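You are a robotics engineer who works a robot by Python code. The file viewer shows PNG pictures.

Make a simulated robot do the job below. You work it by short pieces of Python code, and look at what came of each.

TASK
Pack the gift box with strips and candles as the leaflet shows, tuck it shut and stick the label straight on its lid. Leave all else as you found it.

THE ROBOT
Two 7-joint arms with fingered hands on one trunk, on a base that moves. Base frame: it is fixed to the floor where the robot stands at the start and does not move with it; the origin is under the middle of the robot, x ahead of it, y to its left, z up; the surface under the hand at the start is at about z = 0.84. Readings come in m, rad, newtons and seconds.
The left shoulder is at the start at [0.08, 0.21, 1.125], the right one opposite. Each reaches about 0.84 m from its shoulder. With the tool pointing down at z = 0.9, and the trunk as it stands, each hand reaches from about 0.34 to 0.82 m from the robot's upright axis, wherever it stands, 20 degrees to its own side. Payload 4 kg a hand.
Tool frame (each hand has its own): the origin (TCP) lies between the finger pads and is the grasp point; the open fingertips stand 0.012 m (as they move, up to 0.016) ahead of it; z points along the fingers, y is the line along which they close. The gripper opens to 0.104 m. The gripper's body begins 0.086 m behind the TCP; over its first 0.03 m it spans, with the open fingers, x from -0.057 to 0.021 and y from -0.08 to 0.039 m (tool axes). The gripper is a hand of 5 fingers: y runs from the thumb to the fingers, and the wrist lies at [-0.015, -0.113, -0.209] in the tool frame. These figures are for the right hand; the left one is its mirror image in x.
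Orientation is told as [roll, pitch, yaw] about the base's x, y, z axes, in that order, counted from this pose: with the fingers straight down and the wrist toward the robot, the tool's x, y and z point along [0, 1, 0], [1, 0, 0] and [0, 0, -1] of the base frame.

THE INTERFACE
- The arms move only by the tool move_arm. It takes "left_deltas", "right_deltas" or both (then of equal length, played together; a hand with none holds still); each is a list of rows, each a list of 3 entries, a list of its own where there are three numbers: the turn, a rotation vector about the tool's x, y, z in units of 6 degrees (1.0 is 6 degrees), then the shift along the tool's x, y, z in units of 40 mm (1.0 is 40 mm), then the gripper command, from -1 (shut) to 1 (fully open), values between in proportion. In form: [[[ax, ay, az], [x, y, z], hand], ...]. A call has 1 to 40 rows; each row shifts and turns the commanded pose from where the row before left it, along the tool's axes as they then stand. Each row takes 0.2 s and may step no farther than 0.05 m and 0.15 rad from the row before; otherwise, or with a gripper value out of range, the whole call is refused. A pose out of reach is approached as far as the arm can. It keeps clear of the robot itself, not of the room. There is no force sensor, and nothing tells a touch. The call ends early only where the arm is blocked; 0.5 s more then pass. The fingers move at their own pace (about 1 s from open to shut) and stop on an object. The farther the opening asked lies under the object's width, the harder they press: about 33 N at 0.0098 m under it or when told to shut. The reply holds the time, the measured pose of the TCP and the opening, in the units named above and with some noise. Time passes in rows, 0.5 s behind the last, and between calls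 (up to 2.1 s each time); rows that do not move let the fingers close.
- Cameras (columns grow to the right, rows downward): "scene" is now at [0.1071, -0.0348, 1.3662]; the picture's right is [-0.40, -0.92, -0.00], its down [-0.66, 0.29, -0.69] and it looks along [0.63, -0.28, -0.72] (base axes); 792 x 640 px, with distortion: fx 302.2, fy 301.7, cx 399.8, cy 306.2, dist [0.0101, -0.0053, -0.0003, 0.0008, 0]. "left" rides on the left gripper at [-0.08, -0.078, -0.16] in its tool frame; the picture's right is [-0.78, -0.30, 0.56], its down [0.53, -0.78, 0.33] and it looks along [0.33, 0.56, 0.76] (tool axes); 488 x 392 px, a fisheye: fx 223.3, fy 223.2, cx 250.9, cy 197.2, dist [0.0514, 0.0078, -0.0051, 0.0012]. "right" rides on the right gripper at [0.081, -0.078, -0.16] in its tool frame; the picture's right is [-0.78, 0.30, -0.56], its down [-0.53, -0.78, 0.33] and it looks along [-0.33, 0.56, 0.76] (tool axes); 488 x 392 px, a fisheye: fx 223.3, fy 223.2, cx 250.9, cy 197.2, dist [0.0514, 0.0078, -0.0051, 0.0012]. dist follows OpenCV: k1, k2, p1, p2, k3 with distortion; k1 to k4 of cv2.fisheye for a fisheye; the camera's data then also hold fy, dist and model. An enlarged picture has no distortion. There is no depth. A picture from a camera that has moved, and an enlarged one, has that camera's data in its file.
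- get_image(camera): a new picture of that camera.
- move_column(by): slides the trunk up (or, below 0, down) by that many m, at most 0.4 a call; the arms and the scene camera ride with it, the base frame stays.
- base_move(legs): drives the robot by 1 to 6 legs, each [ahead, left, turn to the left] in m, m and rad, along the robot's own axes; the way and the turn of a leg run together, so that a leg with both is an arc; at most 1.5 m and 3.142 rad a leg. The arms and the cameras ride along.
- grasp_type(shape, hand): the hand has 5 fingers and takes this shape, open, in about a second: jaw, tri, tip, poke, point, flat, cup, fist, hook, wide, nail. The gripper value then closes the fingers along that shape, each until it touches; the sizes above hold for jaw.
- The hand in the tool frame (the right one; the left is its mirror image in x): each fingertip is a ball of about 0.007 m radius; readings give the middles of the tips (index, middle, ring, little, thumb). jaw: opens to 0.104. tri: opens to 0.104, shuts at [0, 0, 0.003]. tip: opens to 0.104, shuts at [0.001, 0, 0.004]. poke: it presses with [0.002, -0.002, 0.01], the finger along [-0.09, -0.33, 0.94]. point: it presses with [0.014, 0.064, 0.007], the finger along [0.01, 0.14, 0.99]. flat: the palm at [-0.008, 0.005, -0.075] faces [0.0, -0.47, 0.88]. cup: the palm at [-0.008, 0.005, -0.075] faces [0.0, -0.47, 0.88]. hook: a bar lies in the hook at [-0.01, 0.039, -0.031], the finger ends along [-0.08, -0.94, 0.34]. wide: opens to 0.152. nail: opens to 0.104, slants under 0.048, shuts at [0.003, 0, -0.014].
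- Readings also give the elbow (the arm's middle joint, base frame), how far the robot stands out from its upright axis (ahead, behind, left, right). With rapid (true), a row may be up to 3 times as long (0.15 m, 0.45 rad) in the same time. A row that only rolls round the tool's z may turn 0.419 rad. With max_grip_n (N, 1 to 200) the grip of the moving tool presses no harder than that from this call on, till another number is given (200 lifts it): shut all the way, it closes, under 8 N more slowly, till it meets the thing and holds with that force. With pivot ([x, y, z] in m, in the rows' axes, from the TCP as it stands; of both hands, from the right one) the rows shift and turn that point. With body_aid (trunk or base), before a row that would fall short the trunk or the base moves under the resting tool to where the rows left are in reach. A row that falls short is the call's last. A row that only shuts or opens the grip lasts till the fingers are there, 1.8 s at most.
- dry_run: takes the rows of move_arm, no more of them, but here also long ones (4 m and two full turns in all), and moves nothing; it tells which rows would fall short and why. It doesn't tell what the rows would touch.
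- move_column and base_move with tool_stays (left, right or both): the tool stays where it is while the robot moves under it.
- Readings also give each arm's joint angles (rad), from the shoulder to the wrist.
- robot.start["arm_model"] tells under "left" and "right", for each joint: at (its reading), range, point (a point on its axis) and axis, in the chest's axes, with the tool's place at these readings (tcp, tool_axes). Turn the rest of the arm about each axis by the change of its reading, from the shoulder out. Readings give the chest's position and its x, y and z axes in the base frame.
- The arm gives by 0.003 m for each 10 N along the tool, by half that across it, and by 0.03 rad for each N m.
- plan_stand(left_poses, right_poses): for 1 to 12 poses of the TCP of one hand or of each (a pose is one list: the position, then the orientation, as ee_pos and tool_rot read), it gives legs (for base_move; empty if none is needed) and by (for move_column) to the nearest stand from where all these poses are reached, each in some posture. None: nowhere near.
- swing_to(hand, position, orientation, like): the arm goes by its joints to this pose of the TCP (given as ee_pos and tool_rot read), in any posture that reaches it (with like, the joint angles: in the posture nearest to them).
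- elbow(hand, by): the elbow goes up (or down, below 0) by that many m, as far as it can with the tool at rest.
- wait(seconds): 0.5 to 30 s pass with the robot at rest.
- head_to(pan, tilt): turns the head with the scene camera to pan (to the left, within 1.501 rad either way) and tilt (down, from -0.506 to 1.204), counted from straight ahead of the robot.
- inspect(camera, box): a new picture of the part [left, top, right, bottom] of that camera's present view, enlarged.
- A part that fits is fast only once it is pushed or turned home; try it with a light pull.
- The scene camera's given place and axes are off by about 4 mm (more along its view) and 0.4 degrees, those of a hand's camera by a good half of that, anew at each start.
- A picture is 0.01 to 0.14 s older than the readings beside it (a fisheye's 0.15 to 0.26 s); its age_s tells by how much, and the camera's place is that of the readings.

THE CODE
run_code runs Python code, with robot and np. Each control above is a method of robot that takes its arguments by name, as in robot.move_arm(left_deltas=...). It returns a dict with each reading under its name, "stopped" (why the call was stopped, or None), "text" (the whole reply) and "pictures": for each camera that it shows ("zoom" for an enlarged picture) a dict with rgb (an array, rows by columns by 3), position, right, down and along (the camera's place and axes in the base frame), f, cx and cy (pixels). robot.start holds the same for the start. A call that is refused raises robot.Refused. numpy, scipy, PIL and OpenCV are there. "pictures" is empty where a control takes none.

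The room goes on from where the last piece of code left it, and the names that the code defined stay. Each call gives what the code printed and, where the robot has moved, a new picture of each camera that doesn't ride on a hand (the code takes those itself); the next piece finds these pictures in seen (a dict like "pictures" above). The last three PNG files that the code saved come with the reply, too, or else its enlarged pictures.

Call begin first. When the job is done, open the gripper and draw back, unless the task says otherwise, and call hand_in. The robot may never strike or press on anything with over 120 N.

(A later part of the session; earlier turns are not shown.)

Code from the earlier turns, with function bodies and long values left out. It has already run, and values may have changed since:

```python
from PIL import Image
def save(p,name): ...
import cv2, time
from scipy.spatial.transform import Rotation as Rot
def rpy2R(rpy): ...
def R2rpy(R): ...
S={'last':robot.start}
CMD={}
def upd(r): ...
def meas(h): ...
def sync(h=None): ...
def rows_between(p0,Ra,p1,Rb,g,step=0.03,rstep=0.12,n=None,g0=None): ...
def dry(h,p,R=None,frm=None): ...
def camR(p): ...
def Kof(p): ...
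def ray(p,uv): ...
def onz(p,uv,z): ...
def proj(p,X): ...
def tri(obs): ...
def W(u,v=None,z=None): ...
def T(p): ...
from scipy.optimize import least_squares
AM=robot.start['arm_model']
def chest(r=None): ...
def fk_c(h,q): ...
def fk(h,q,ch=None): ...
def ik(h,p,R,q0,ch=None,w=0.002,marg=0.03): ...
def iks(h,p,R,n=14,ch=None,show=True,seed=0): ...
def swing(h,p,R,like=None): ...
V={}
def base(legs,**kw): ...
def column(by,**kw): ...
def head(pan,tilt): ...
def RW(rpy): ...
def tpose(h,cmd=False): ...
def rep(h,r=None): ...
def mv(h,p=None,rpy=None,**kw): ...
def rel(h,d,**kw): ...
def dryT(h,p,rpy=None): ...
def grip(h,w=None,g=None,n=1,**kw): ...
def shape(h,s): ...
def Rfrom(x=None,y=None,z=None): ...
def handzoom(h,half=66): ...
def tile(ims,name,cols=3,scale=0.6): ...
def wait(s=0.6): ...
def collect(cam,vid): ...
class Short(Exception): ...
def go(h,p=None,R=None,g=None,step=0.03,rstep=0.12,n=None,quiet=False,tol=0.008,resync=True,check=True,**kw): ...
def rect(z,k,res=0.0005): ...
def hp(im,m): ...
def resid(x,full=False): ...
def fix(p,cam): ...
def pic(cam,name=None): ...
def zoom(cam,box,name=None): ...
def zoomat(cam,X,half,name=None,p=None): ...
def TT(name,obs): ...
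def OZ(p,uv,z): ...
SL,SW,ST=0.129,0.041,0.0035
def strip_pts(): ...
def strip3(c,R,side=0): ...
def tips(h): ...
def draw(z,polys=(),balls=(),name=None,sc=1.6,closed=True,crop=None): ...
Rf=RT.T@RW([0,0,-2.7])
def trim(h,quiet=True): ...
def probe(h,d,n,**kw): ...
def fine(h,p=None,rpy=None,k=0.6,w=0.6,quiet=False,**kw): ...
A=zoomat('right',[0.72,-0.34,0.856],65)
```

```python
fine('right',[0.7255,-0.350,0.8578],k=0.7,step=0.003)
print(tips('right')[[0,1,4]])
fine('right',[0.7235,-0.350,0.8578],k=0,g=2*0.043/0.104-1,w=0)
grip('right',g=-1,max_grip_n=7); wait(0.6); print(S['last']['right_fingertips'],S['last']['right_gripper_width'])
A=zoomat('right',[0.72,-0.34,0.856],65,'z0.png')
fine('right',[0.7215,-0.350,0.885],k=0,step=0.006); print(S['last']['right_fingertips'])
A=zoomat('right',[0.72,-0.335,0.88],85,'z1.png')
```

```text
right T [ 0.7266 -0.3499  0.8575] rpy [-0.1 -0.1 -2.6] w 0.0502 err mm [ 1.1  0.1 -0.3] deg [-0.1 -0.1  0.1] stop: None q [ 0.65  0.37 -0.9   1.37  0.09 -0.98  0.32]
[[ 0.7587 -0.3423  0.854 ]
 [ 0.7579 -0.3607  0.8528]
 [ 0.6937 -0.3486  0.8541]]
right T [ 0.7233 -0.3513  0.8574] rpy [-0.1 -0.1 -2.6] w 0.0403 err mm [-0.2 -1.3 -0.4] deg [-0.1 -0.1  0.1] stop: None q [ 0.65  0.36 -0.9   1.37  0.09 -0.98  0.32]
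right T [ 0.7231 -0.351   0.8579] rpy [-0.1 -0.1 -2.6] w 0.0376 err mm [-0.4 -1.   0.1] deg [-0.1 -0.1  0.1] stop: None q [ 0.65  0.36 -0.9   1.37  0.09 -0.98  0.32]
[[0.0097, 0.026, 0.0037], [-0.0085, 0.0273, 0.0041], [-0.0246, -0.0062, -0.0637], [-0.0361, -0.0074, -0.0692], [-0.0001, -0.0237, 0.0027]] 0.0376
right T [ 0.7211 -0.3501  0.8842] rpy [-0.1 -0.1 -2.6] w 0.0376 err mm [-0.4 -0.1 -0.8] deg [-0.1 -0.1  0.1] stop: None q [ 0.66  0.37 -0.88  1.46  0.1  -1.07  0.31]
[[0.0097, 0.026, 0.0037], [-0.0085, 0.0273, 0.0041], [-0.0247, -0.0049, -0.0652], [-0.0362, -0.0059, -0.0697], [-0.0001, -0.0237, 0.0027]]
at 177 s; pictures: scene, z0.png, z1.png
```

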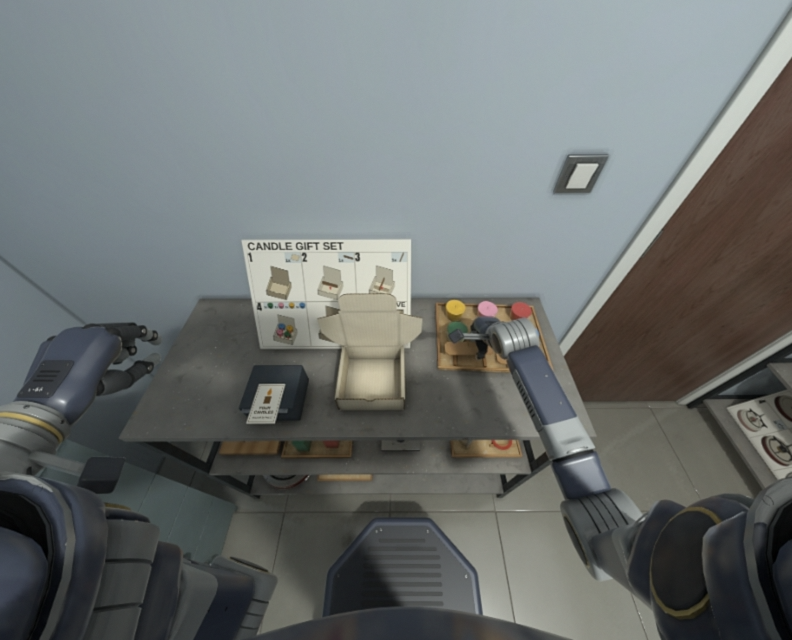

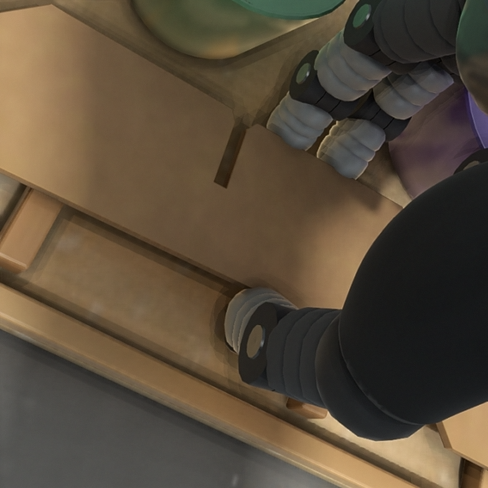

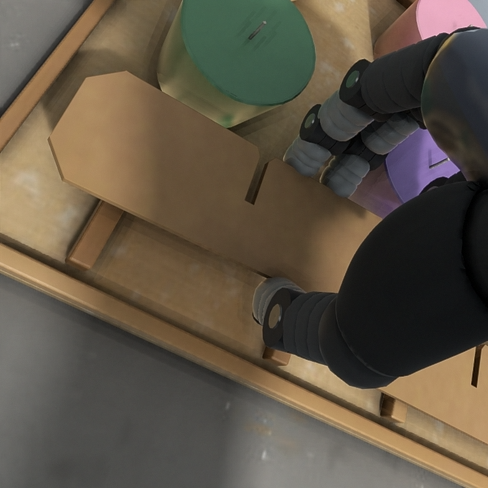

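```python
def ikT(h,p,rpy,q0=None):
    q0=np.array(S['last'][h+'_joint angles'] if q0 is None else q0)
    q,e,er=ik(h,W(p),RW(rpy),q0,marg=0.12); rg=np.array(AM[h]['range'])
    print(h,p,rpy if np.ndim(rpy)==1 else '', 'q',np.round(q,2),'e %.1f mm %.1f deg'%(e*1000,np.degrees(er)),'elbow',np.round(T(fk(h,q)[2][3]),2)); return q
for pr in (-90,-105):
  for P in ([0.62,-0.12,1.0],[0.62,-0.2,1.0]):
    ikT('right',P,[0,pr,0]); ikT('left',[P[0],P[1]+0.045,P[2]+0.01],[0,pr+90,0])
ikT('left',[0.642,-0.054,0.876],[0,0,0]); ikT('left',[0.665,-0.077,0.876],[0,0,-90])
rep('left')
```

```text
right [0.62, -0.12, 1.0] [0, -90, 0] q [ 1.18 -0.41 -1.41  0.95 -0.08  1.36 -0.43] e 0.1 mm 0.0 deg elbow [ 0.19 -0.25  1.05]
left [0.62, -0.075, 1.01] [0, 0, 0] q [ 0.43  0.41 -1.05  1.96 -0.03 -1.65  0.66] e 0.0 mm 0.0 deg elbow [0.34 0.12 1.04]
right [0.62, -0.2, 1.0] [0, -90, 0] q [ 0.71 -0.28 -0.97  1.12  0.04  1.29 -0.34] e 0.0 mm 0.0 deg elbow [ 0.17 -0.31  1.04]
left [0.62, -0.15500000000000003, 1.01] [0, 0, 0] q [ 1.59 -0.7  -1.91  1.8  -0.78 -1.32  0.09] e 0.1 mm 0.0 deg elbow [ 0.24 -0.13  1.09]
right [0.62, -0.12, 1.0] [0, -105, 0] q [ 1.75 -0.48 -1.59  0.54 -0.48  1.81 -0.32] e 1.3 mm 0.5 deg elbow [ 0.26 -0.22  1.06]
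left [0.62, -0.075, 1.01] [0, -15, 0] q [ 1.23 -0.57 -1.41  2.05 -0.54 -0.99 -0.07] e 0.1 mm 0.0 deg elbow [ 0.18 -0.09  1.07]
right [0.62, -0.2, 1.0] [0, -105, 0] q [ 1.55 -0.29 -1.55  0.75 -0.23  1.71 -0.21] e 0.2 mm 0.1 deg elbow [ 0.23 -0.27  1.04]
left [0.62, -0.15500000000000003, 1.01] [0, -15, 0] q [ 0.2   0.35 -1.16  1.89 -0.42 -1.51  0.94] e 0.1 mm 0.0 deg elbow [0.34 0.1  1.04]
left [0.642, -0.054, 0.876] [0, 0, 0] q [ 0.68  0.14 -1.14  1.65 -0.17 -1.13  0.52] e 0.1 mm 0.0 deg elbow [0.27 0.1  1.02]
left [0.665, -0.077, 0.876] [0, 0, -90] q [ 0.44  0.65 -0.93  1.1   1.13 -1.33 -1.3 ] e 0.1 mm 0.0 deg elbow [0.4  0.15 1.08]
left T [0.5152 0.2051 1.1979] rpy [  3.5 -40.3  -1. ] w 0.0086 err mm [ 0.6  0.3 -0.3] deg [-0.   0.1  0. ] stop: None q [ 1.76  0.1  -0.46  2.46  1.23 -1.56 -0.59]
at 177 s; pictures: none, as the robot has not moved
```

```python
mv('right',[0.70,-0.35,0.96],step=0.02)
mv('right',[0.62,-0.30,1.02],[0,-60,0],step=0.02,rstep=0.1)
mv('right',[0.62,-0.17,1.0],[0,-90,0],step=0.02,rstep=0.1); fine('right'); print(S['last']['right_fingertips'])
shape('left','tri'); grip('left',0.03)
mv('left',[0.60,0.10,1.10],[0,-10,0])
wait(0.7)
V['e1']=zoomat('scene',[0.62,-0.15,1.0],66,'z1.png')
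V['e2']=zoomat('left',[0.62,-0.15,1.0],60,'z2.png')
V['e3']=zoomat('right',[0.62,-0.15,1.0],90,'z3.png')
```

```text
right T [ 0.6993 -0.3504  0.9617] rpy [-0.1 -0.2 -2.6] w 0.0376 err mm [-0.7 -0.4  1.7] deg [-0.1 -0.2  0.1] stop: None q [ 0.69  0.4  -0.88  1.7   0.13 -1.32  0.31]
right T [ 0.6221 -0.2994  1.0196] rpy [  0.6 -59.8  -0.9] w 0.0357 err mm [ 2.1  0.6 -0.4] deg [ 0.3  0.2 -0.3] stop: None q [ 0.14 -0.52 -0.25  1.85  0.19  0.36 -0.3 ]
right T [ 0.6188 -0.1696  1.0001] rpy [-121.2  -89.5  121.5] w 0.0358 err mm [-1.2  0.4  0.1] deg [-0.4 -0.3  0.3] stop: None q [ 0.3  -0.09 -1.    1.06  0.49  1.38 -0.63]
right T [ 0.6194 -0.1696  1.0001] rpy [ 156.2  -90.  -155.8] w 0.0358 err mm [-0.6  0.4  0.1] deg [ 0.  -0.   0.3] stop: None q [ 0.3  -0.08 -1.01  1.06  0.5   1.39 -0.63]
[[0.0097, 0.026, 0.0037], [-0.0085, 0.0273, 0.0041], [-0.0252, -0.0036, -0.0659], [-0.0362, -0.0059, -0.0697], [-0.0005, -0.0242, 0.0038]]
left tri 0.095 [[-0.0065, 0.0551, 0.0039], [0.0097, 0.0528, 0.0042], [0.0252, -0.0072, -0.0549], [0.038, -0.0084, -0.0621], [0.0008, -0.0579, 0.0022]]
left T [0.5145 0.2062 1.1975] rpy [  3.5 -40.3  -0.9] w 0.0292 err mm [-0.1  1.5 -0.7] deg [-0.   0.1  0.1] stop: None q [ 1.76  0.11 -0.46  2.46  1.23 -1.56 -0.59]
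left T [0.6006 0.1001 1.1019] rpy [  0.1 -10.    0.2] w 0.0292 err mm [0.6 0.1 1.9] deg [0.1 0.  0.2] stop: None q [ 1.02  0.35 -0.83  2.3   0.33 -1.68  0.08]
at 191 s; pictures: scene, z1.png, z2.png, z3.png
```

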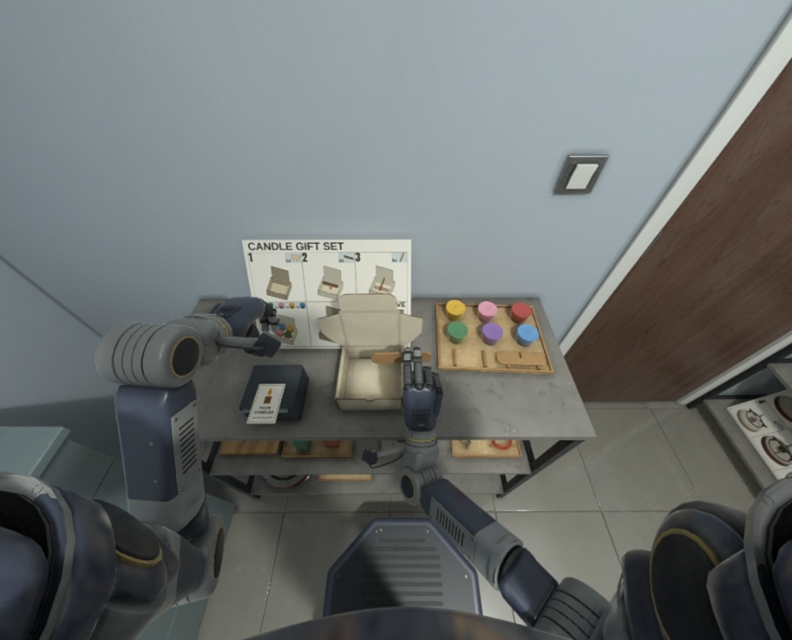

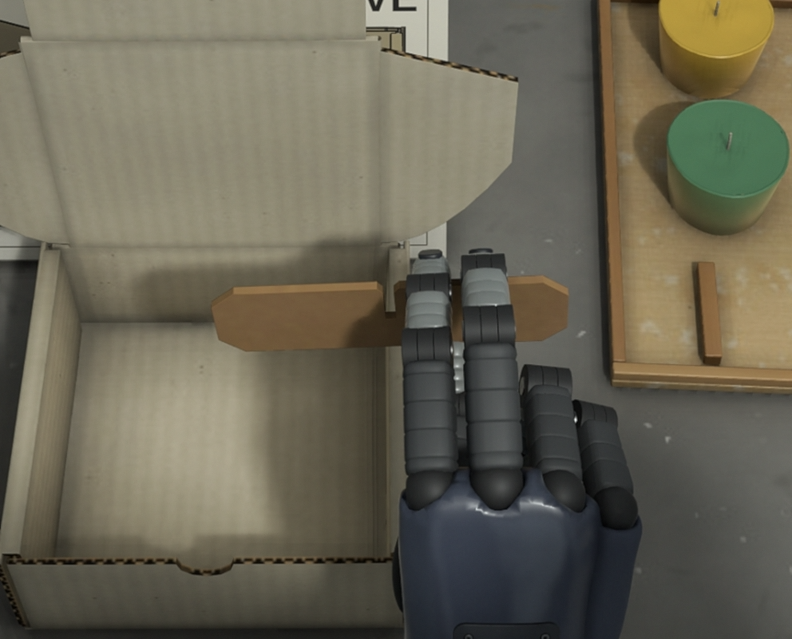

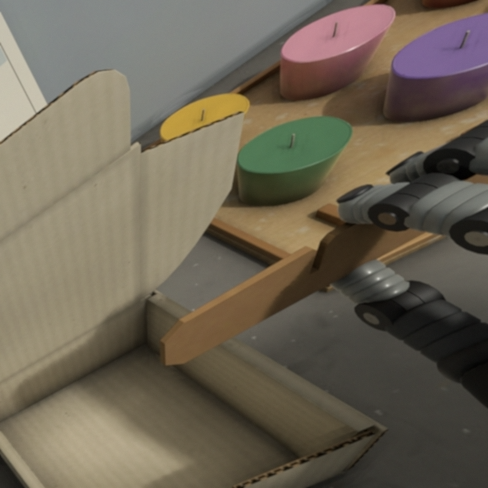

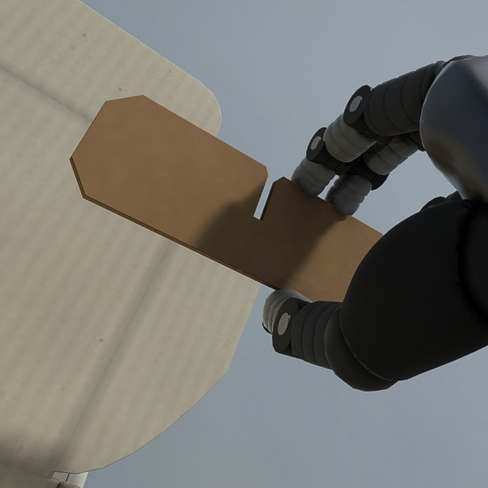

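```python
def spts(L,Wd,c=0.010,s=0.002):
    a,b=L/2,Wd/2
    return np.array([(-a+c,-b),(-a,-b+c),(-a,b-c),(-a+c,b),(-s-0.002,b),(-s,b-0.003),(-s,0),(s,0),(s,b-0.003),(s+0.002,b),(a-c,b),(a,b-c),(a,-b+c),(a-c,-b)])
def strip_pts(): return spts(SL,SW)
def fitstrip(obs,c0,Rn,dims=False):
    def f(x):
        R=Rot.from_rotvec(x[3:6]).as_matrix()@Rn; q=spts(SL+x[6]*dims,SW+x[7]*dims); r=[]
        for z,side,d in obs:
            ids=list(d); X=c0+x[:3]+np.c_[q[ids],np.full(len(ids),side*ST/2)]@R.T
            dist=np.linalg.norm(W(X)-z['position'],axis=1)[:,None]
            r.append(((proj(z,W(X))-np.array([d[i] for i in ids]))*dist/z['f']).ravel())
        return np.r_[np.concatenate(r)*1000,x[6:]*10]
    s=least_squares(f,np.zeros(8),loss='soft_l1',f_scale=0.5,x_scale=[1e-3]*3+[1e-2]*3+[1e-3]*2); x=s.x
    R=Rot.from_rotvec(x[3:6]).as_matrix()@Rn
    print('centre',c0+x[:3],'rot vs nominal deg',np.round(np.degrees(x[3:6]),2),'dL,dW',x[6:],'rms mm %.2f'%np.sqrt(np.mean(s.fun**2)))
    return c0+x[:3],R
RA=Rfrom(x=[0,1,0],y=[0,0,1])
obs=[(V['e3'],-1,{10:(143,96),11:(106,101),12:(72,158),13:(85,195),7:(253,217),6:(260,220),9:(266,166),4:(283,177)}),
     (V['e1'],-1,{10:(233,292),11:(212,309),12:(219,337),13:(246,351),3:(543,281),2:(568,294),1:(566,323),0:(540,341)}),
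     (V['e2'],-1,{10:(181,322),11:(164,345),12:(166,366),13:(183,364),9:(314,253)})]
cA,RAm=fitstrip(obs,np.array([0.623,-0.149,1.0]),RA,True)
tile([draw(V[k],[strip3(cA,RAm,-1),strip3(cA,RAm,1)],sc=1.6 if k!='e1' else 1.2) for k in ('e1','e2','e3')],'t1.png',2,1.0)
```

```text
centre [ 0.6215 -0.1477  1.0016] rot vs nominal deg [-2.62 -1.03  1.09] dL,dW [-0.0016  0.0001] rms mm 0.93
at 191 s; pictures: t1.png
```

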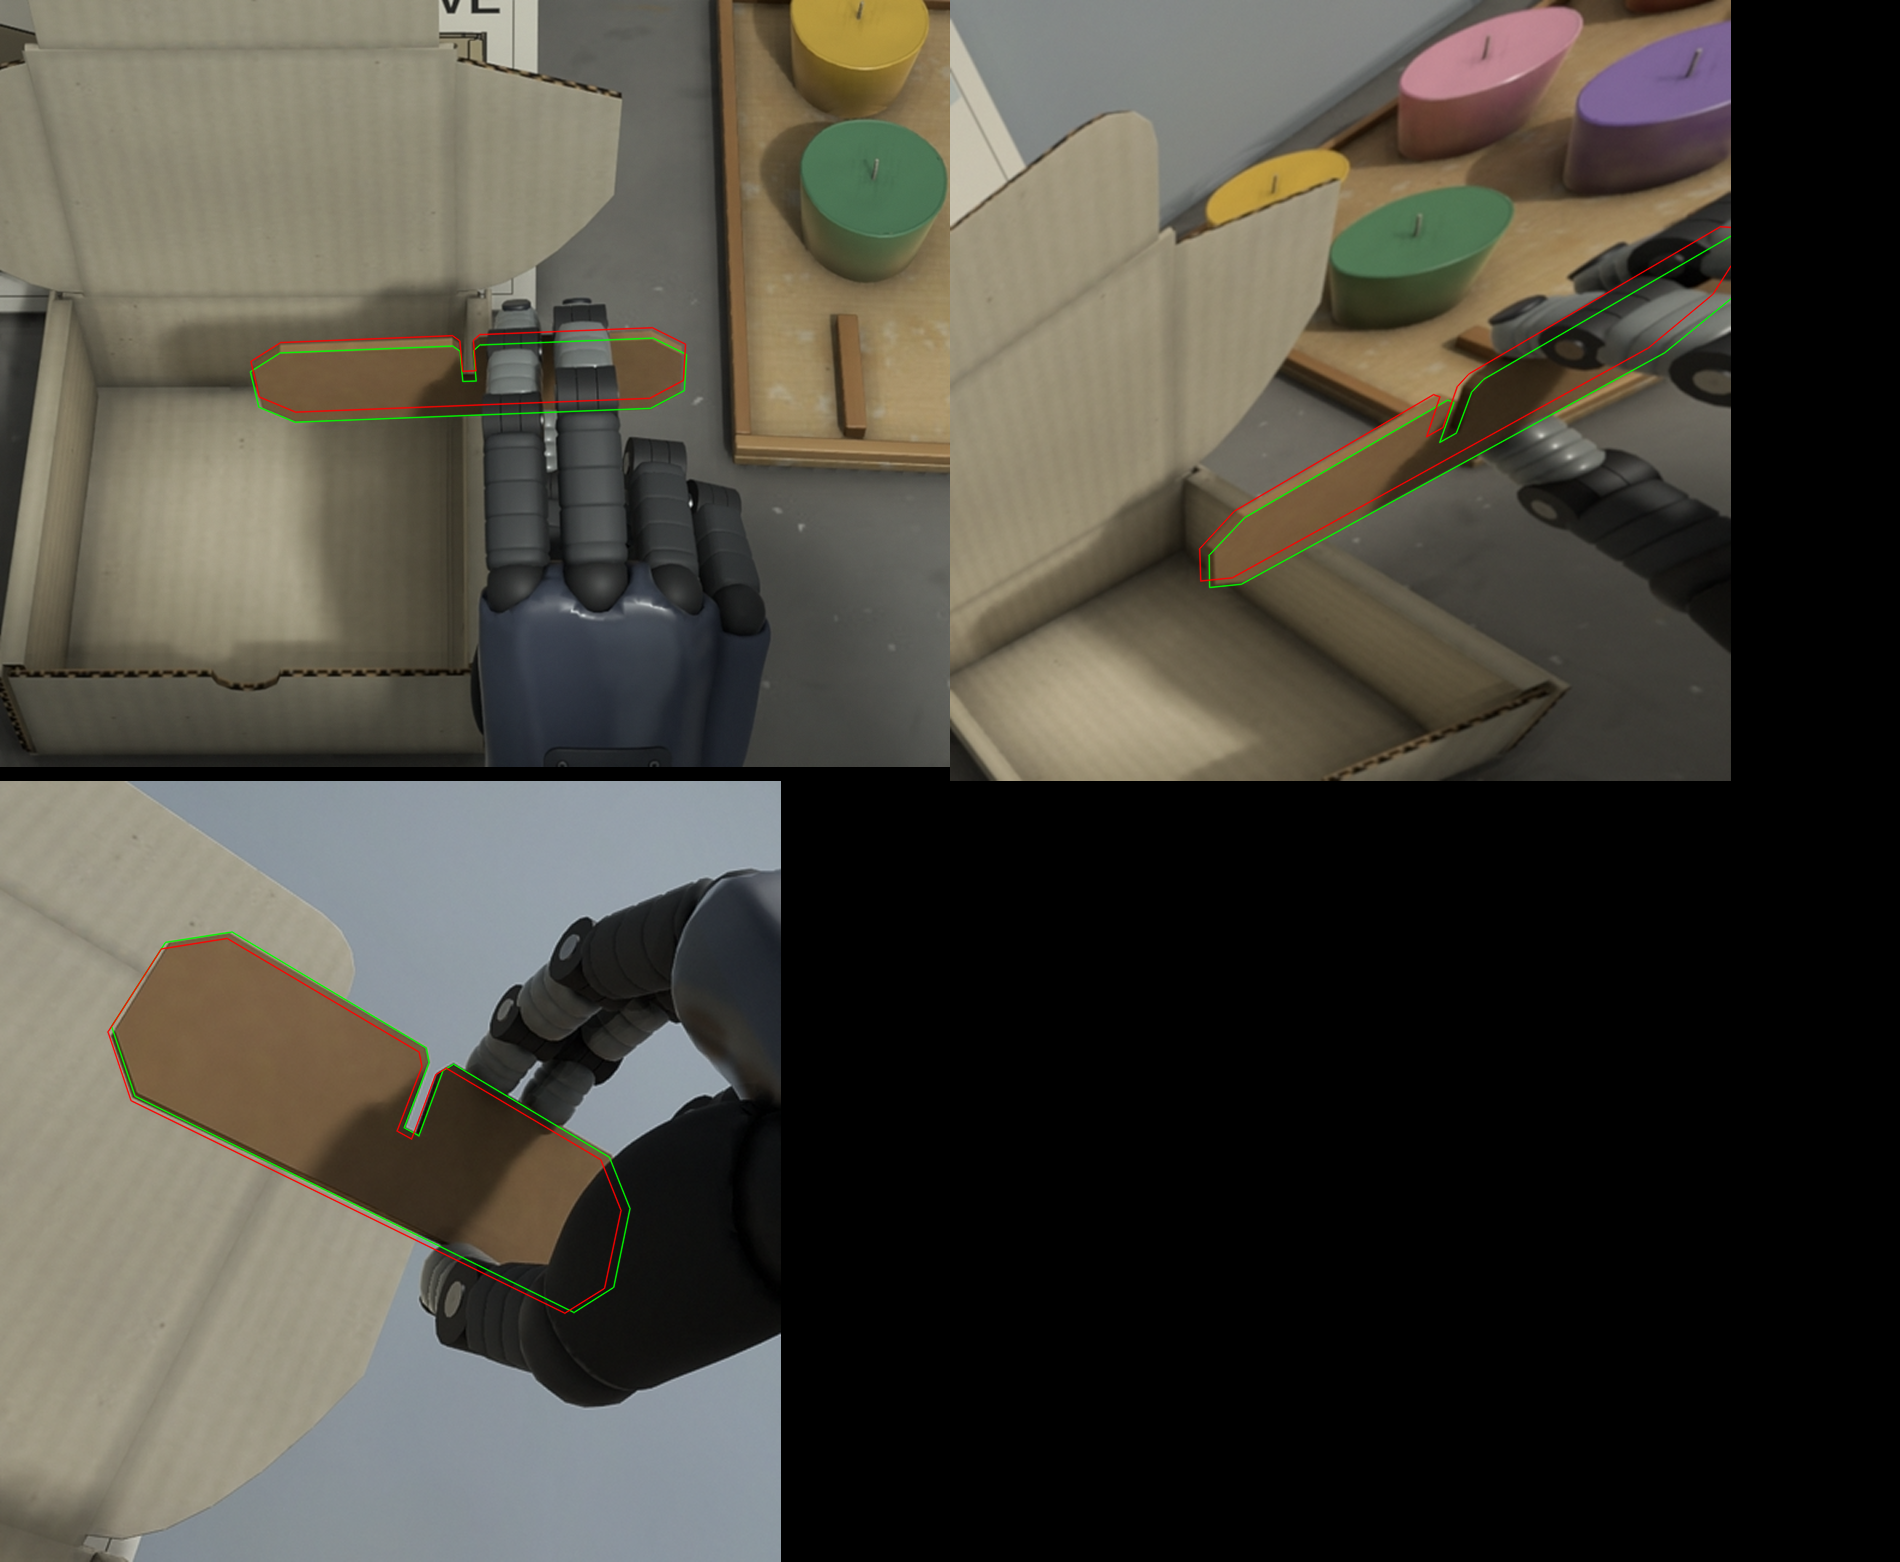

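```python
SL=0.128; ST=0.003
RL=np.array([RAm[:,0],RAm[:,2],-RAm[:,1]]).T
PLg=cA+RAm@np.array([0.022,0.0145,0])
print(PLg)
grip('left',0.02)
mv('left',PLg+[0,0.03,0.06],RL)
print(dryT('left',PLg,RL))
fine('left',PLg+[0,0.003,0.025],RL,step=0.015); fine('left')
tile([zoomat('left',cA,70),zoomat('right',cA,90),zoomat('scene',cA,66)],'t1.png',3,0.9)
```

```text
[ 0.6208 -0.1251  1.015 ]
left T [0.6007 0.1003 1.102 ] rpy [  0.1 -10.    0.2] w 0.0211 err mm [0.7 0.3 2. ] deg [ 0.1 -0.   0.2] stop: None q [ 1.02  0.35 -0.83  2.3   0.34 -1.67  0.08]
left T [ 0.6208 -0.0941  1.0738] rpy [-2.8 -1.3  1. ] w 0.0181 err mm [-0.   1.  -1.2] deg [-0.2 -0.3 -0.1] stop: None q [ 0.29  0.6  -0.94  2.02  0.09 -1.83  0.78]
every row is in reach
left fingertips at the last pose, as now bent (base frame): [[0.552, -0.347, 1.011], [0.558, -0.33, 1.011], [0.54, -0.304, 1.069], [0.543, -0.292, 1.075], [0.523, -0.328, 1.011]]
left T [ 0.6203 -0.122   1.04  ] rpy [-2.8 -0.8  1.2] w 0.0181 err mm [-0.5  0.1 -0. ] deg [-0.2  0.2  0.1] stop: None q [ 0.24  0.56 -1.01  1.94  0.02 -1.75  0.86]
left T [ 0.6203 -0.122   1.0399] rpy [-2.8 -0.8  1.2] w 0.0181 err mm [-0.5  0.1 -0.1] deg [-0.2  0.2  0.1] stop: None q [ 0.24  0.56 -1.01  1.94  0.02 -1.75  0.86]
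at 198 s; pictures: scene
```

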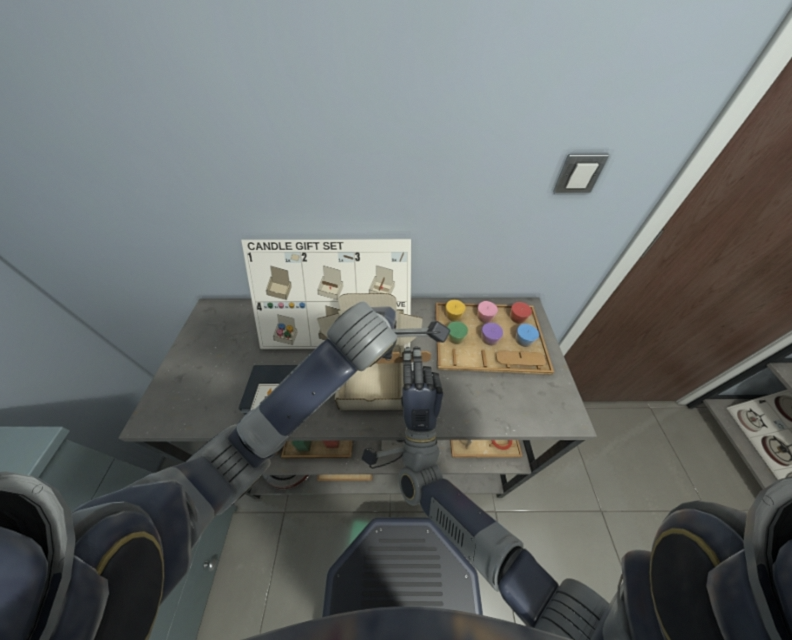

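View /workdir/runs/start0/t1.png

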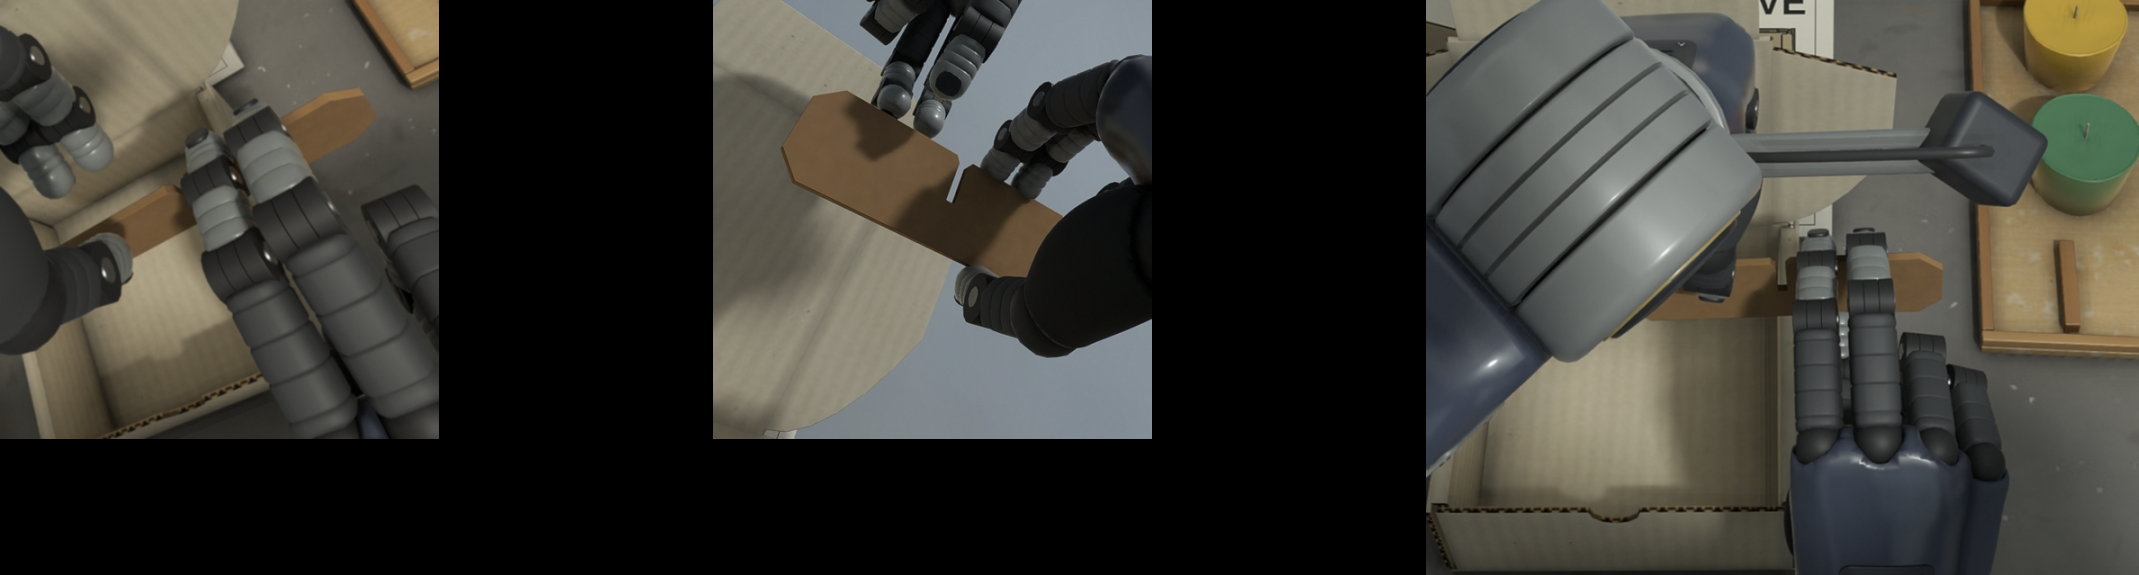

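```python
def row(ims,name,H=600):
    ims=[np.asarray(i['rgb'] if isinstance(i,dict) else i).astype('uint8') for i in ims]
    tot=sum(i.shape[1]/i.shape[0] for i in ims); H=int(min(H,1880/tot))
    Image.fromarray(np.hstack([cv2.resize(i,(int(i.shape[1]*H/i.shape[0]),H),interpolation=cv2.INTER_CUBIC) for i in ims])).save(name)
fine('left',PLg,RL,step=0.008)
grip('left',0.009); 
grip('left',g=-1,max_grip_n=14); wait(0.7); rep('left'); rep('right'); print(S['last']['left_fingertips'])
row([zoomat('left',cA,70),zoomat('right',cA,90)],'t1.png')
```

```text
left T [ 0.6224 -0.1258  1.0156] rpy [-2.8 -1.2  1.3] w 0.0181 err mm [ 1.6 -0.7  0.6] deg [-0.1 -0.2  0.1] stop: None q [ 0.27  0.49 -1.05  1.9  -0.04 -1.66  0.86]
left T [ 0.6225 -0.1258  1.0157] rpy [-2.8 -1.2  1.3] w 0.0097 err mm [ 1.7 -0.7  0.7] deg [-0.1 -0.2  0.1] stop: None q [ 0.26  0.49 -1.05  1.9  -0.04 -1.66  0.86]
left T [ 0.6223 -0.1258  1.0155] rpy [-2.8 -1.2  1.3] w 0.0018 err mm [ 1.5 -0.7  0.5] deg [-0.1 -0.2  0.1] stop: None q [ 0.27  0.49 -1.05  1.9  -0.04 -1.66  0.86]
left T [ 0.6224 -0.1258  1.0155] rpy [-2.8 -1.2  1.3] w 0.0012 err mm [ 1.6 -0.7  0.5] deg [-0.1 -0.2  0.1] stop: None q [ 0.27  0.49 -1.05  1.9  -0.04 -1.66  0.86]
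right T [ 0.6184 -0.1711  1.0003] rpy [ 138.5  -89.8 -138.2] w 0.0358 err mm [-1.6 -1.1  0.3] deg [ 0.1 -0.1  0.3] stop: None q [ 0.3  -0.09 -1.    1.07  0.49  1.38 -0.62]
[[-0.0085, 0.0058, 0.003], [0.009, 0.0054, 0.0033], [0.0247, -0.0069, -0.0633], [0.0366, -0.0083, -0.0679], [0.0003, -0.0077, 0.0026]]
at 202 s; pictures: scene, t1.png
```

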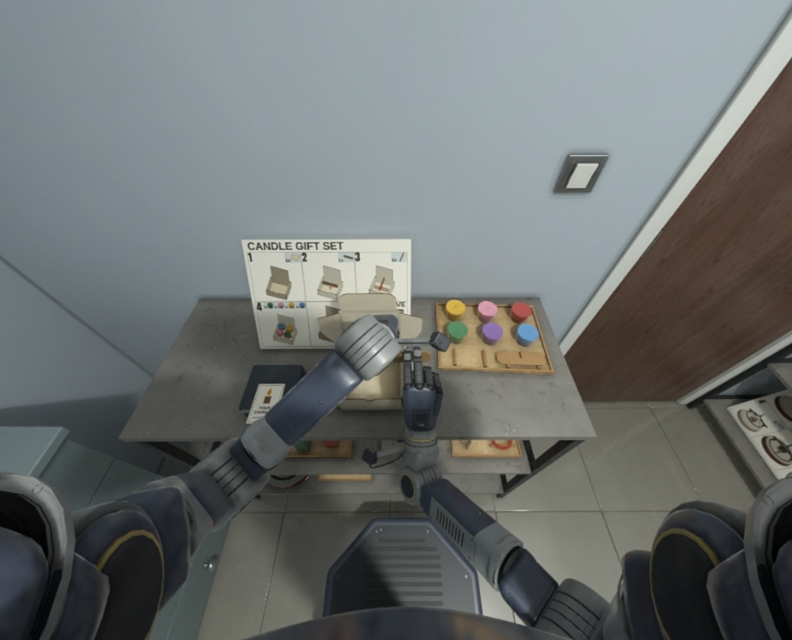

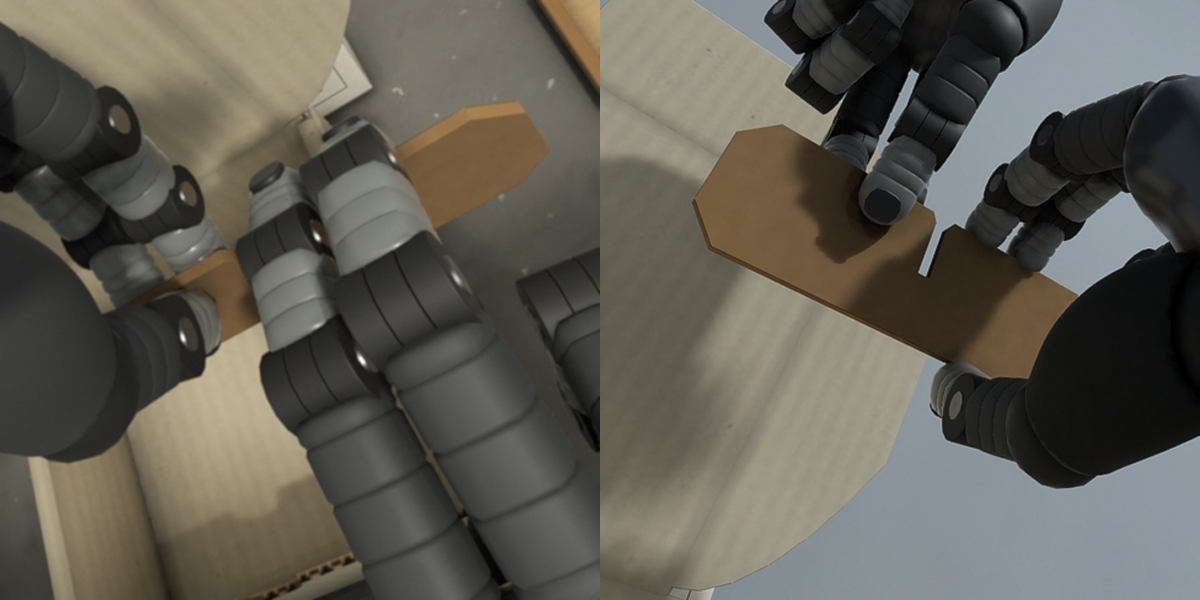

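```python
grip('right',0.062); wait(0.5)
mv('right',[0.575,-0.19,1.0],step=0.012)
mv('right',[0.56,-0.33,1.02],[0,-60,0])
grip('right',0.01)
mv('right',[0.74,-0.30,0.99],[0,-10,75])
wait(0.7); rep('left')
V['f1']=zoomat('scene',cA,66);V['f2']=zoomat('left',cA,85);V['f3']=zoomat('right',cA,65)
print(T(V['f3']['position']))
row([draw(V[k],[],sc=1.0) for k in ('f2','f3')],'t1.png',976); save(V['f1'],'z1.png')
```

```text
right T [ 0.6183 -0.1711  1.0002] rpy [ 146.3  -89.7 -146.2] w 0.0624 err mm [-1.7 -1.1  0.2] deg [ 0.2 -0.2  0.2] stop: None q [ 0.3  -0.09 -1.    1.07  0.49  1.38 -0.62]
right T [ 0.5758 -0.1907  0.9995] rpy [  8.9 -89.5  -9.3] w 0.0624 err mm [ 0.8 -0.7 -0.5] deg [ 0.1  0.5 -0.4] stop: None q [ 0.25 -0.3  -0.74  1.18  0.25  1.36 -0.51]
right T [ 0.5604 -0.3291  1.0194] rpy [  0.1 -60.    0.2] w 0.0624 err mm [ 0.4  0.9 -0.6] deg [0.1 0.  0.3] stop: None q [-0.03 -0.74 -0.05  1.94  0.13  0.49 -0.16]
right T [ 0.5604 -0.3292  1.0198] rpy [  0.1 -60.2   0.1] w 0.0092 err mm [ 0.4  0.8 -0.2] deg [ 0.1 -0.2  0.2] stop: None q [-0.03 -0.74 -0.06  1.94  0.13  0.5  -0.16]
Traceback (most recent call last):
  File "code40", line 6, in <module>
    mv('right',[0.74,-0.30,0.99],[0,-10,75])
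    ~~^^^^^^^^^^^^^^^^^^^^^^^^^^^^^^^^^^^^^^
  File "code15", line 12, in mv
    return go(h,None if p is None else W(p),None if rpy is None else RW(rpy),**kw)
  File "code23", line 13, in go
    if not t.startswith('every row is in reach'): raise Short('dry run: '+t)
                                                  ^^^^^^^^^^^^^^^^^^^^^^^^^^
Short: dry run: right hand would fall short: row 10, 11, 12, 13 (row 10: joint 1 at its end (1 is at the shoulder); short by 0.013 m and 0.105 rad; another posture of the arm reaches the last pose; with body_aid the robot looks for a place from which the rows are in reach)
right fingertips at the last pose, as now bent (base frame): [[0.59, -0.523, 0.989], [0.604, -0.533, 0.989], [0.601, -0.566, 1.044], [0.608, -0.575, 1.051], [0.583, -0.548, 0.986]]
at 209 s; pictures: scene
```

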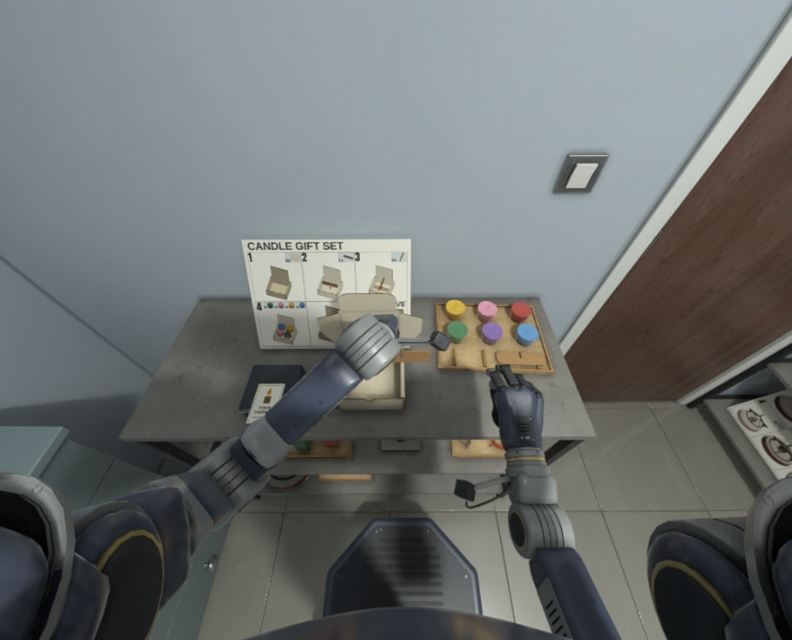

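```python
mv('right',[0.64,-0.36,1.02],[0,-10,0])
print(dryT('right',[0.74,-0.30,0.99],[0,-10,75]))
mv('right',[0.74,-0.30,0.99],[0,-10,75])
wait(0.7); rep('left')
V['f1']=zoomat('scene',cA,66);V['f2']=zoomat('left',cA,85);V['f3']=zoomat('right',cA,65)
print(T(V['f3']['position']))
def row2(ims,name,sc=1.9):
    Image.fromarray(np.hstack([draw(z,sc=sc) for z in ims])).save(name)
save(V['f1'],'z1.png');save(V['f2'],'z2.png');save(V['f3'],'z3.png')
```

```text
right T [ 0.6403 -0.3596  1.021 ] rpy [ -0.1 -10.    0.1] w 0.0093 err mm [0.3 0.4 1. ] deg [-0.1 -0.   0.1] stop: None q [ 0.18  0.07 -0.13  2.1   0.05 -1.35 -0.04]
every row is in reach
right fingertips at the last pose, as now bent (base frame): [[0.591, -0.524, 0.989], [0.604, -0.533, 0.989], [0.601, -0.566, 1.044], [0.609, -0.576, 1.051], [0.583, -0.548, 0.986]]
right T [ 0.741  -0.2998  0.9904] rpy [ 0.2 -9.9 75.1] w 0.0093 err mm [1.  0.2 0.4] deg [-0.1  0.2  0.1] stop: None q [ 0.27  0.73 -0.15  1.09  0.92 -1.64 -1.3 ]
left T [ 0.6217 -0.1263  1.0158] rpy [-2.8 -1.2  1.3] w 0.001 err mm [ 0.8 -1.2  0.8] deg [-0.1 -0.2  0.1] stop: None q [ 0.27  0.49 -1.05  1.91 -0.04 -1.67  0.86]
[ 0.6356 -0.3791  1.1364]
at 215 s; pictures: scene, z1.png, z2.png, z3.png
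```

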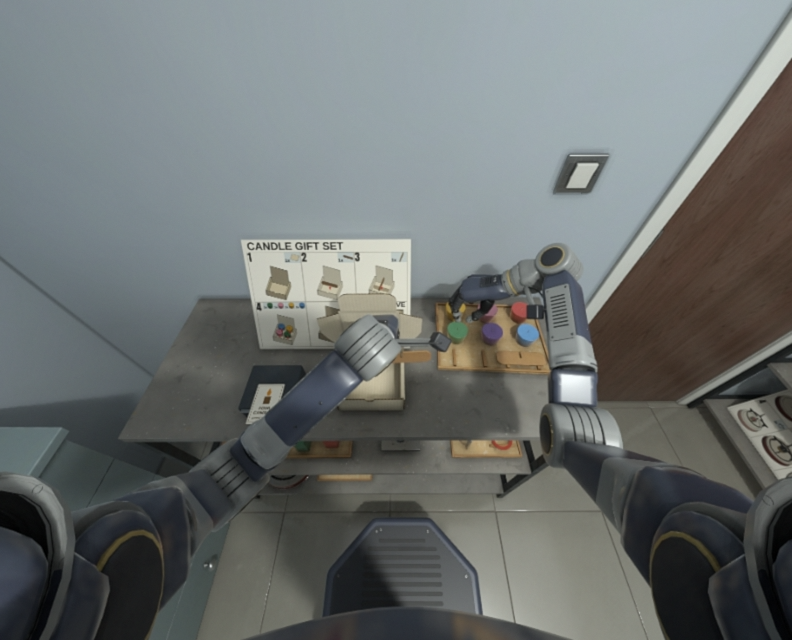

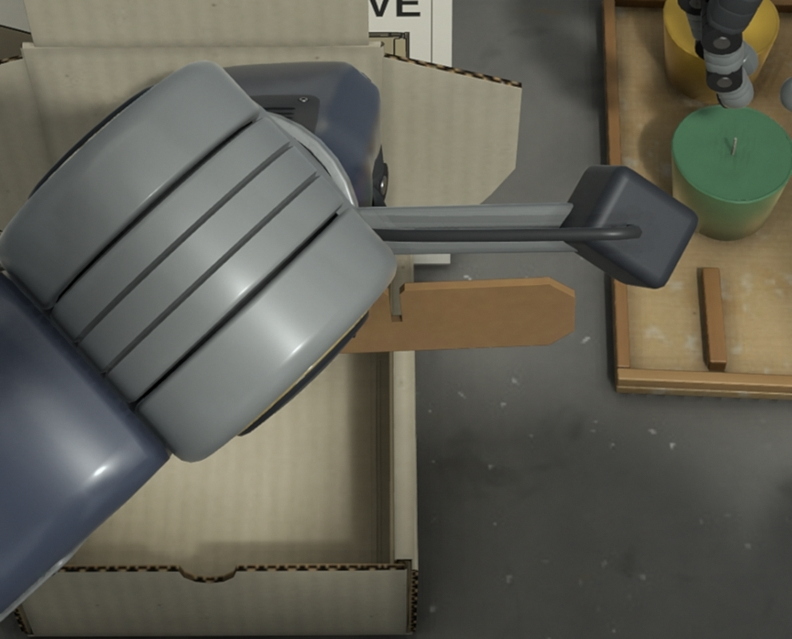

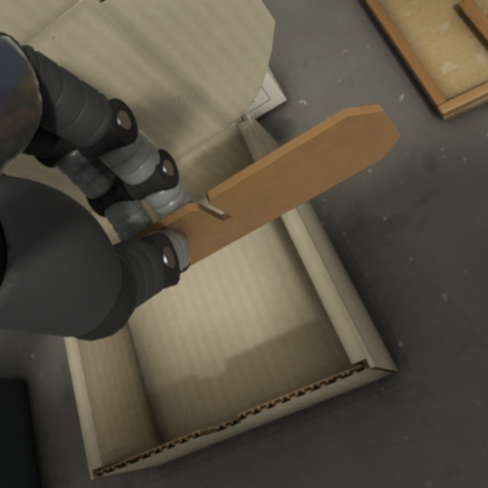

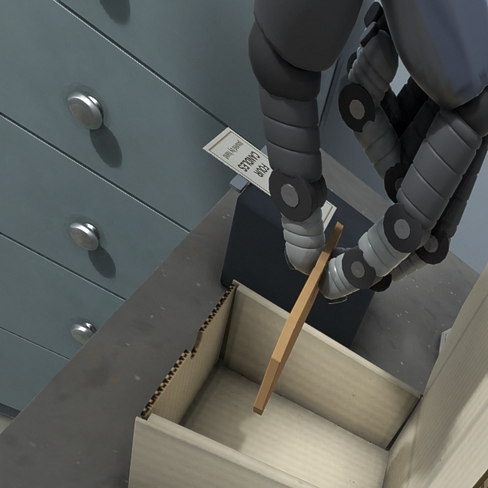

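```python
from scipy.spatial import ConvexHull
from scipy.ndimage import map_coordinates, gaussian_filter1d
def orange(z):
    a=np.asarray(z['rgb']).astype('float32'); return (a[...,0]-a[...,2])/(a.sum(2)+30)
def verts(L,Wd,Th,c=0.010):
    q=spts(L,Wd,c)[[0,1,2,3,10,11,12,13]]
    return np.r_[np.c_[q,np.full(8,-Th/2)],np.c_[q,np.full(8,Th/2)]]
def edgefit(views,c,R,dims=False,ks=(10,6,4,3),verbose=True,minc=0.07,prior=None):
    O=[orange(z) for z in views]; D=np.array([SL,SW,ST,0.010]); c=np.array(c,float)
    for k in ks:
        data=[]
        for z,o in zip(views,O):
            Vv=verts(*D); uv=proj(z,W(c+Vv@R.T)); hull=ConvexHull(uv).vertices; cen=uv.mean(0); I=[];Q=[]
            for i,j in zip(hull,np.roll(hull,-1)):
                e=uv[j]-uv[i]; Ln=np.linalg.norm(e)
                if Ln<5: continue
                n=np.array([e[1],-e[0]])/Ln
                if np.dot(n,uv[i]-cen)<0: n=-n
                for t in np.linspace(0,1,max(2,int(Ln/4))+2)[1:-1]:
                    X=Vv[i]*(1-t)+Vv[j]*t
                    if abs(X[0])<0.006 and X[1]>0: continue
                    p0=uv[i]+t*e; s=np.arange(-k-3,k+3.01,0.5); P=p0+s[:,None]*n
                    if P.min()<1 or P[:,0].max()>o.shape[1]-2 or P[:,1].max()>o.shape[0]-2: continue
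                    pr=gaussian_filter1d(map_coordinates(o,[P[:,1],P[:,0]],order=1),1.5); g=-np.gradient(pr); m=6+np.argmax(g[6:-6])
                    if pr[m-5]<0.17 or pr[m-5]-pr[m+5]<minc or m in(6,len(g)-7): continue
                    dm=0.5*(g[m-1]-g[m+1])/(g[m-1]-2*g[m]+g[m+1]-1e-12)
                    I.append((i,j,t)); Q.append(np.r_[p0+(s[m]+0.5*dm)*n,n])
            data.append((z,np.array(I),np.array(Q)))
        def f(x):
            Rn=Rot.from_rotvec(x[3:6]).as_matrix()@R; Vv=verts(*(D+x[6:10]*dims)); r=[]
            for vi,(z,I,Q) in enumerate(data):
                if not len(I): continue
                X=Vv[I[:,0].astype(int)]*(1-I[:,2:])+Vv[I[:,1].astype(int)]*I[:,2:]
                Xw=W(c+x[:3]+X@Rn.T); sc=np.linalg.norm(Xw-z['position'],axis=1)/z['f']
                r.append((((proj(z,Xw)-Q[:,:2])*Q[:,2:]).sum(1)*sc-Q[:,2:]@x[10+2*vi:12+2*vi])/0.0002)
            return np.r_[np.concatenate(r),x[:3]/0.02,x[3:6]/0.3,x[6:10]/0.002,x[10:]/0.0005]
        s=least_squares(f,np.zeros(10+2*len(views)),loss='soft_l1',x_scale=1e-3); x=s.x
        c=c+x[:3]; R=Rot.from_rotvec(x[3:6]).as_matrix()@R; D=D+x[6:10]*dims
    sd=np.sqrt(np.diag(np.linalg.inv(s.jac.T@s.jac)))
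    if verbose: print('c',c,'n',[len(d[1]) for d in data],'med res mm %.2f'%(0.2*np.median(np.abs(s.fun))),'dims',D,'view shifts mm',np.round(x[10:]*1000,1),'sd deg',np.round(np.degrees(sd[3:6]),2))
    return c,R
def ang(R,Rn): return np.round(np.degrees(Rot.from_matrix(R@Rn.T).as_rotvec()),2)
def show(views,strips,name='t1.png',H=640):
    row([draw(z,[strip3(c,R,s) for c,R in strips for s in(-1,1)],sc=1.5) for z in views],name,H)
vs=[V['f1'],V['f2'],V['f3']]
c1,R1=edgefit(vs,cA,RAm,dims=True,ks=(14,10,6,4,3)); print(ang(R1,RA))
show(vs[1:],[(c1,R1)],H=732)
```

```text
c [ 0.6216 -0.1629  1.0048] n [52, 123, 38] med res mm 0.05 dims [0.0997 0.0412 0.0026 0.009 ] view shifts mm [ 0.9 -0.3 -0.4  0.4 -0.6 -0. ] sd deg [0.15 0.26 0.05]
[-3.09  0.52  0.69]
at 215 s; pictures: t1.png
```

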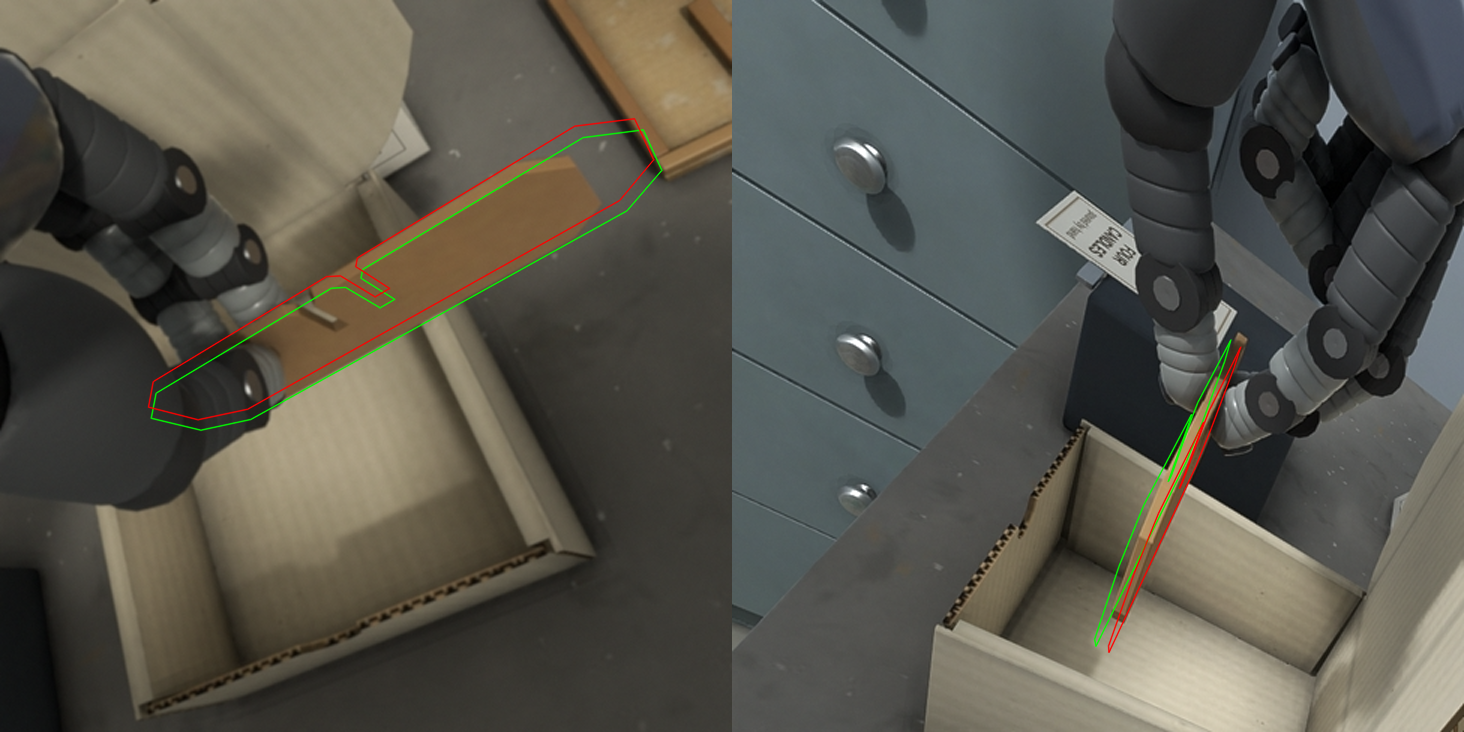

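```python
ST=0.0027
c1,R1=edgefit(vs,cA,RAm,dims=False,ks=(14,10,6,4,3)); print(ang(R1,RA))
show(vs[1:],[(c1,R1)],H=732)
def inhand(h,c,R):
    p,Rt=tpose(h); return Rt.T@(c-p),Rt.T@R
IH=inhand('left',c1,R1); print(IH)
V['g3']=zoomat('right',[0.642,-0.077,0.88],80,'z3.png')
V['g2']=zoomat('left',[0.642,-0.077,0.88],100,'z2.png')
```

```text
c [ 0.6216 -0.1489  1.0032] n [49, 114, 43] med res mm 0.09 dims [0.128  0.041  0.0027 0.01  ] view shifts mm [ 0.3  0.1 -0.2  0.6 -0.4  0.1] sd deg [0.14 0.08 0.05]
[-2.84  0.75  0.79]
(array([-0.0219, -0.0009,  0.0136]), array([[ 1.    ,  0.0013, -0.0069],
       [ 0.0068,  0.0348,  0.9994],
       [ 0.0016, -0.9994,  0.0348]]))
at 215 s; pictures: t1.png, z3.png, z2.png
```

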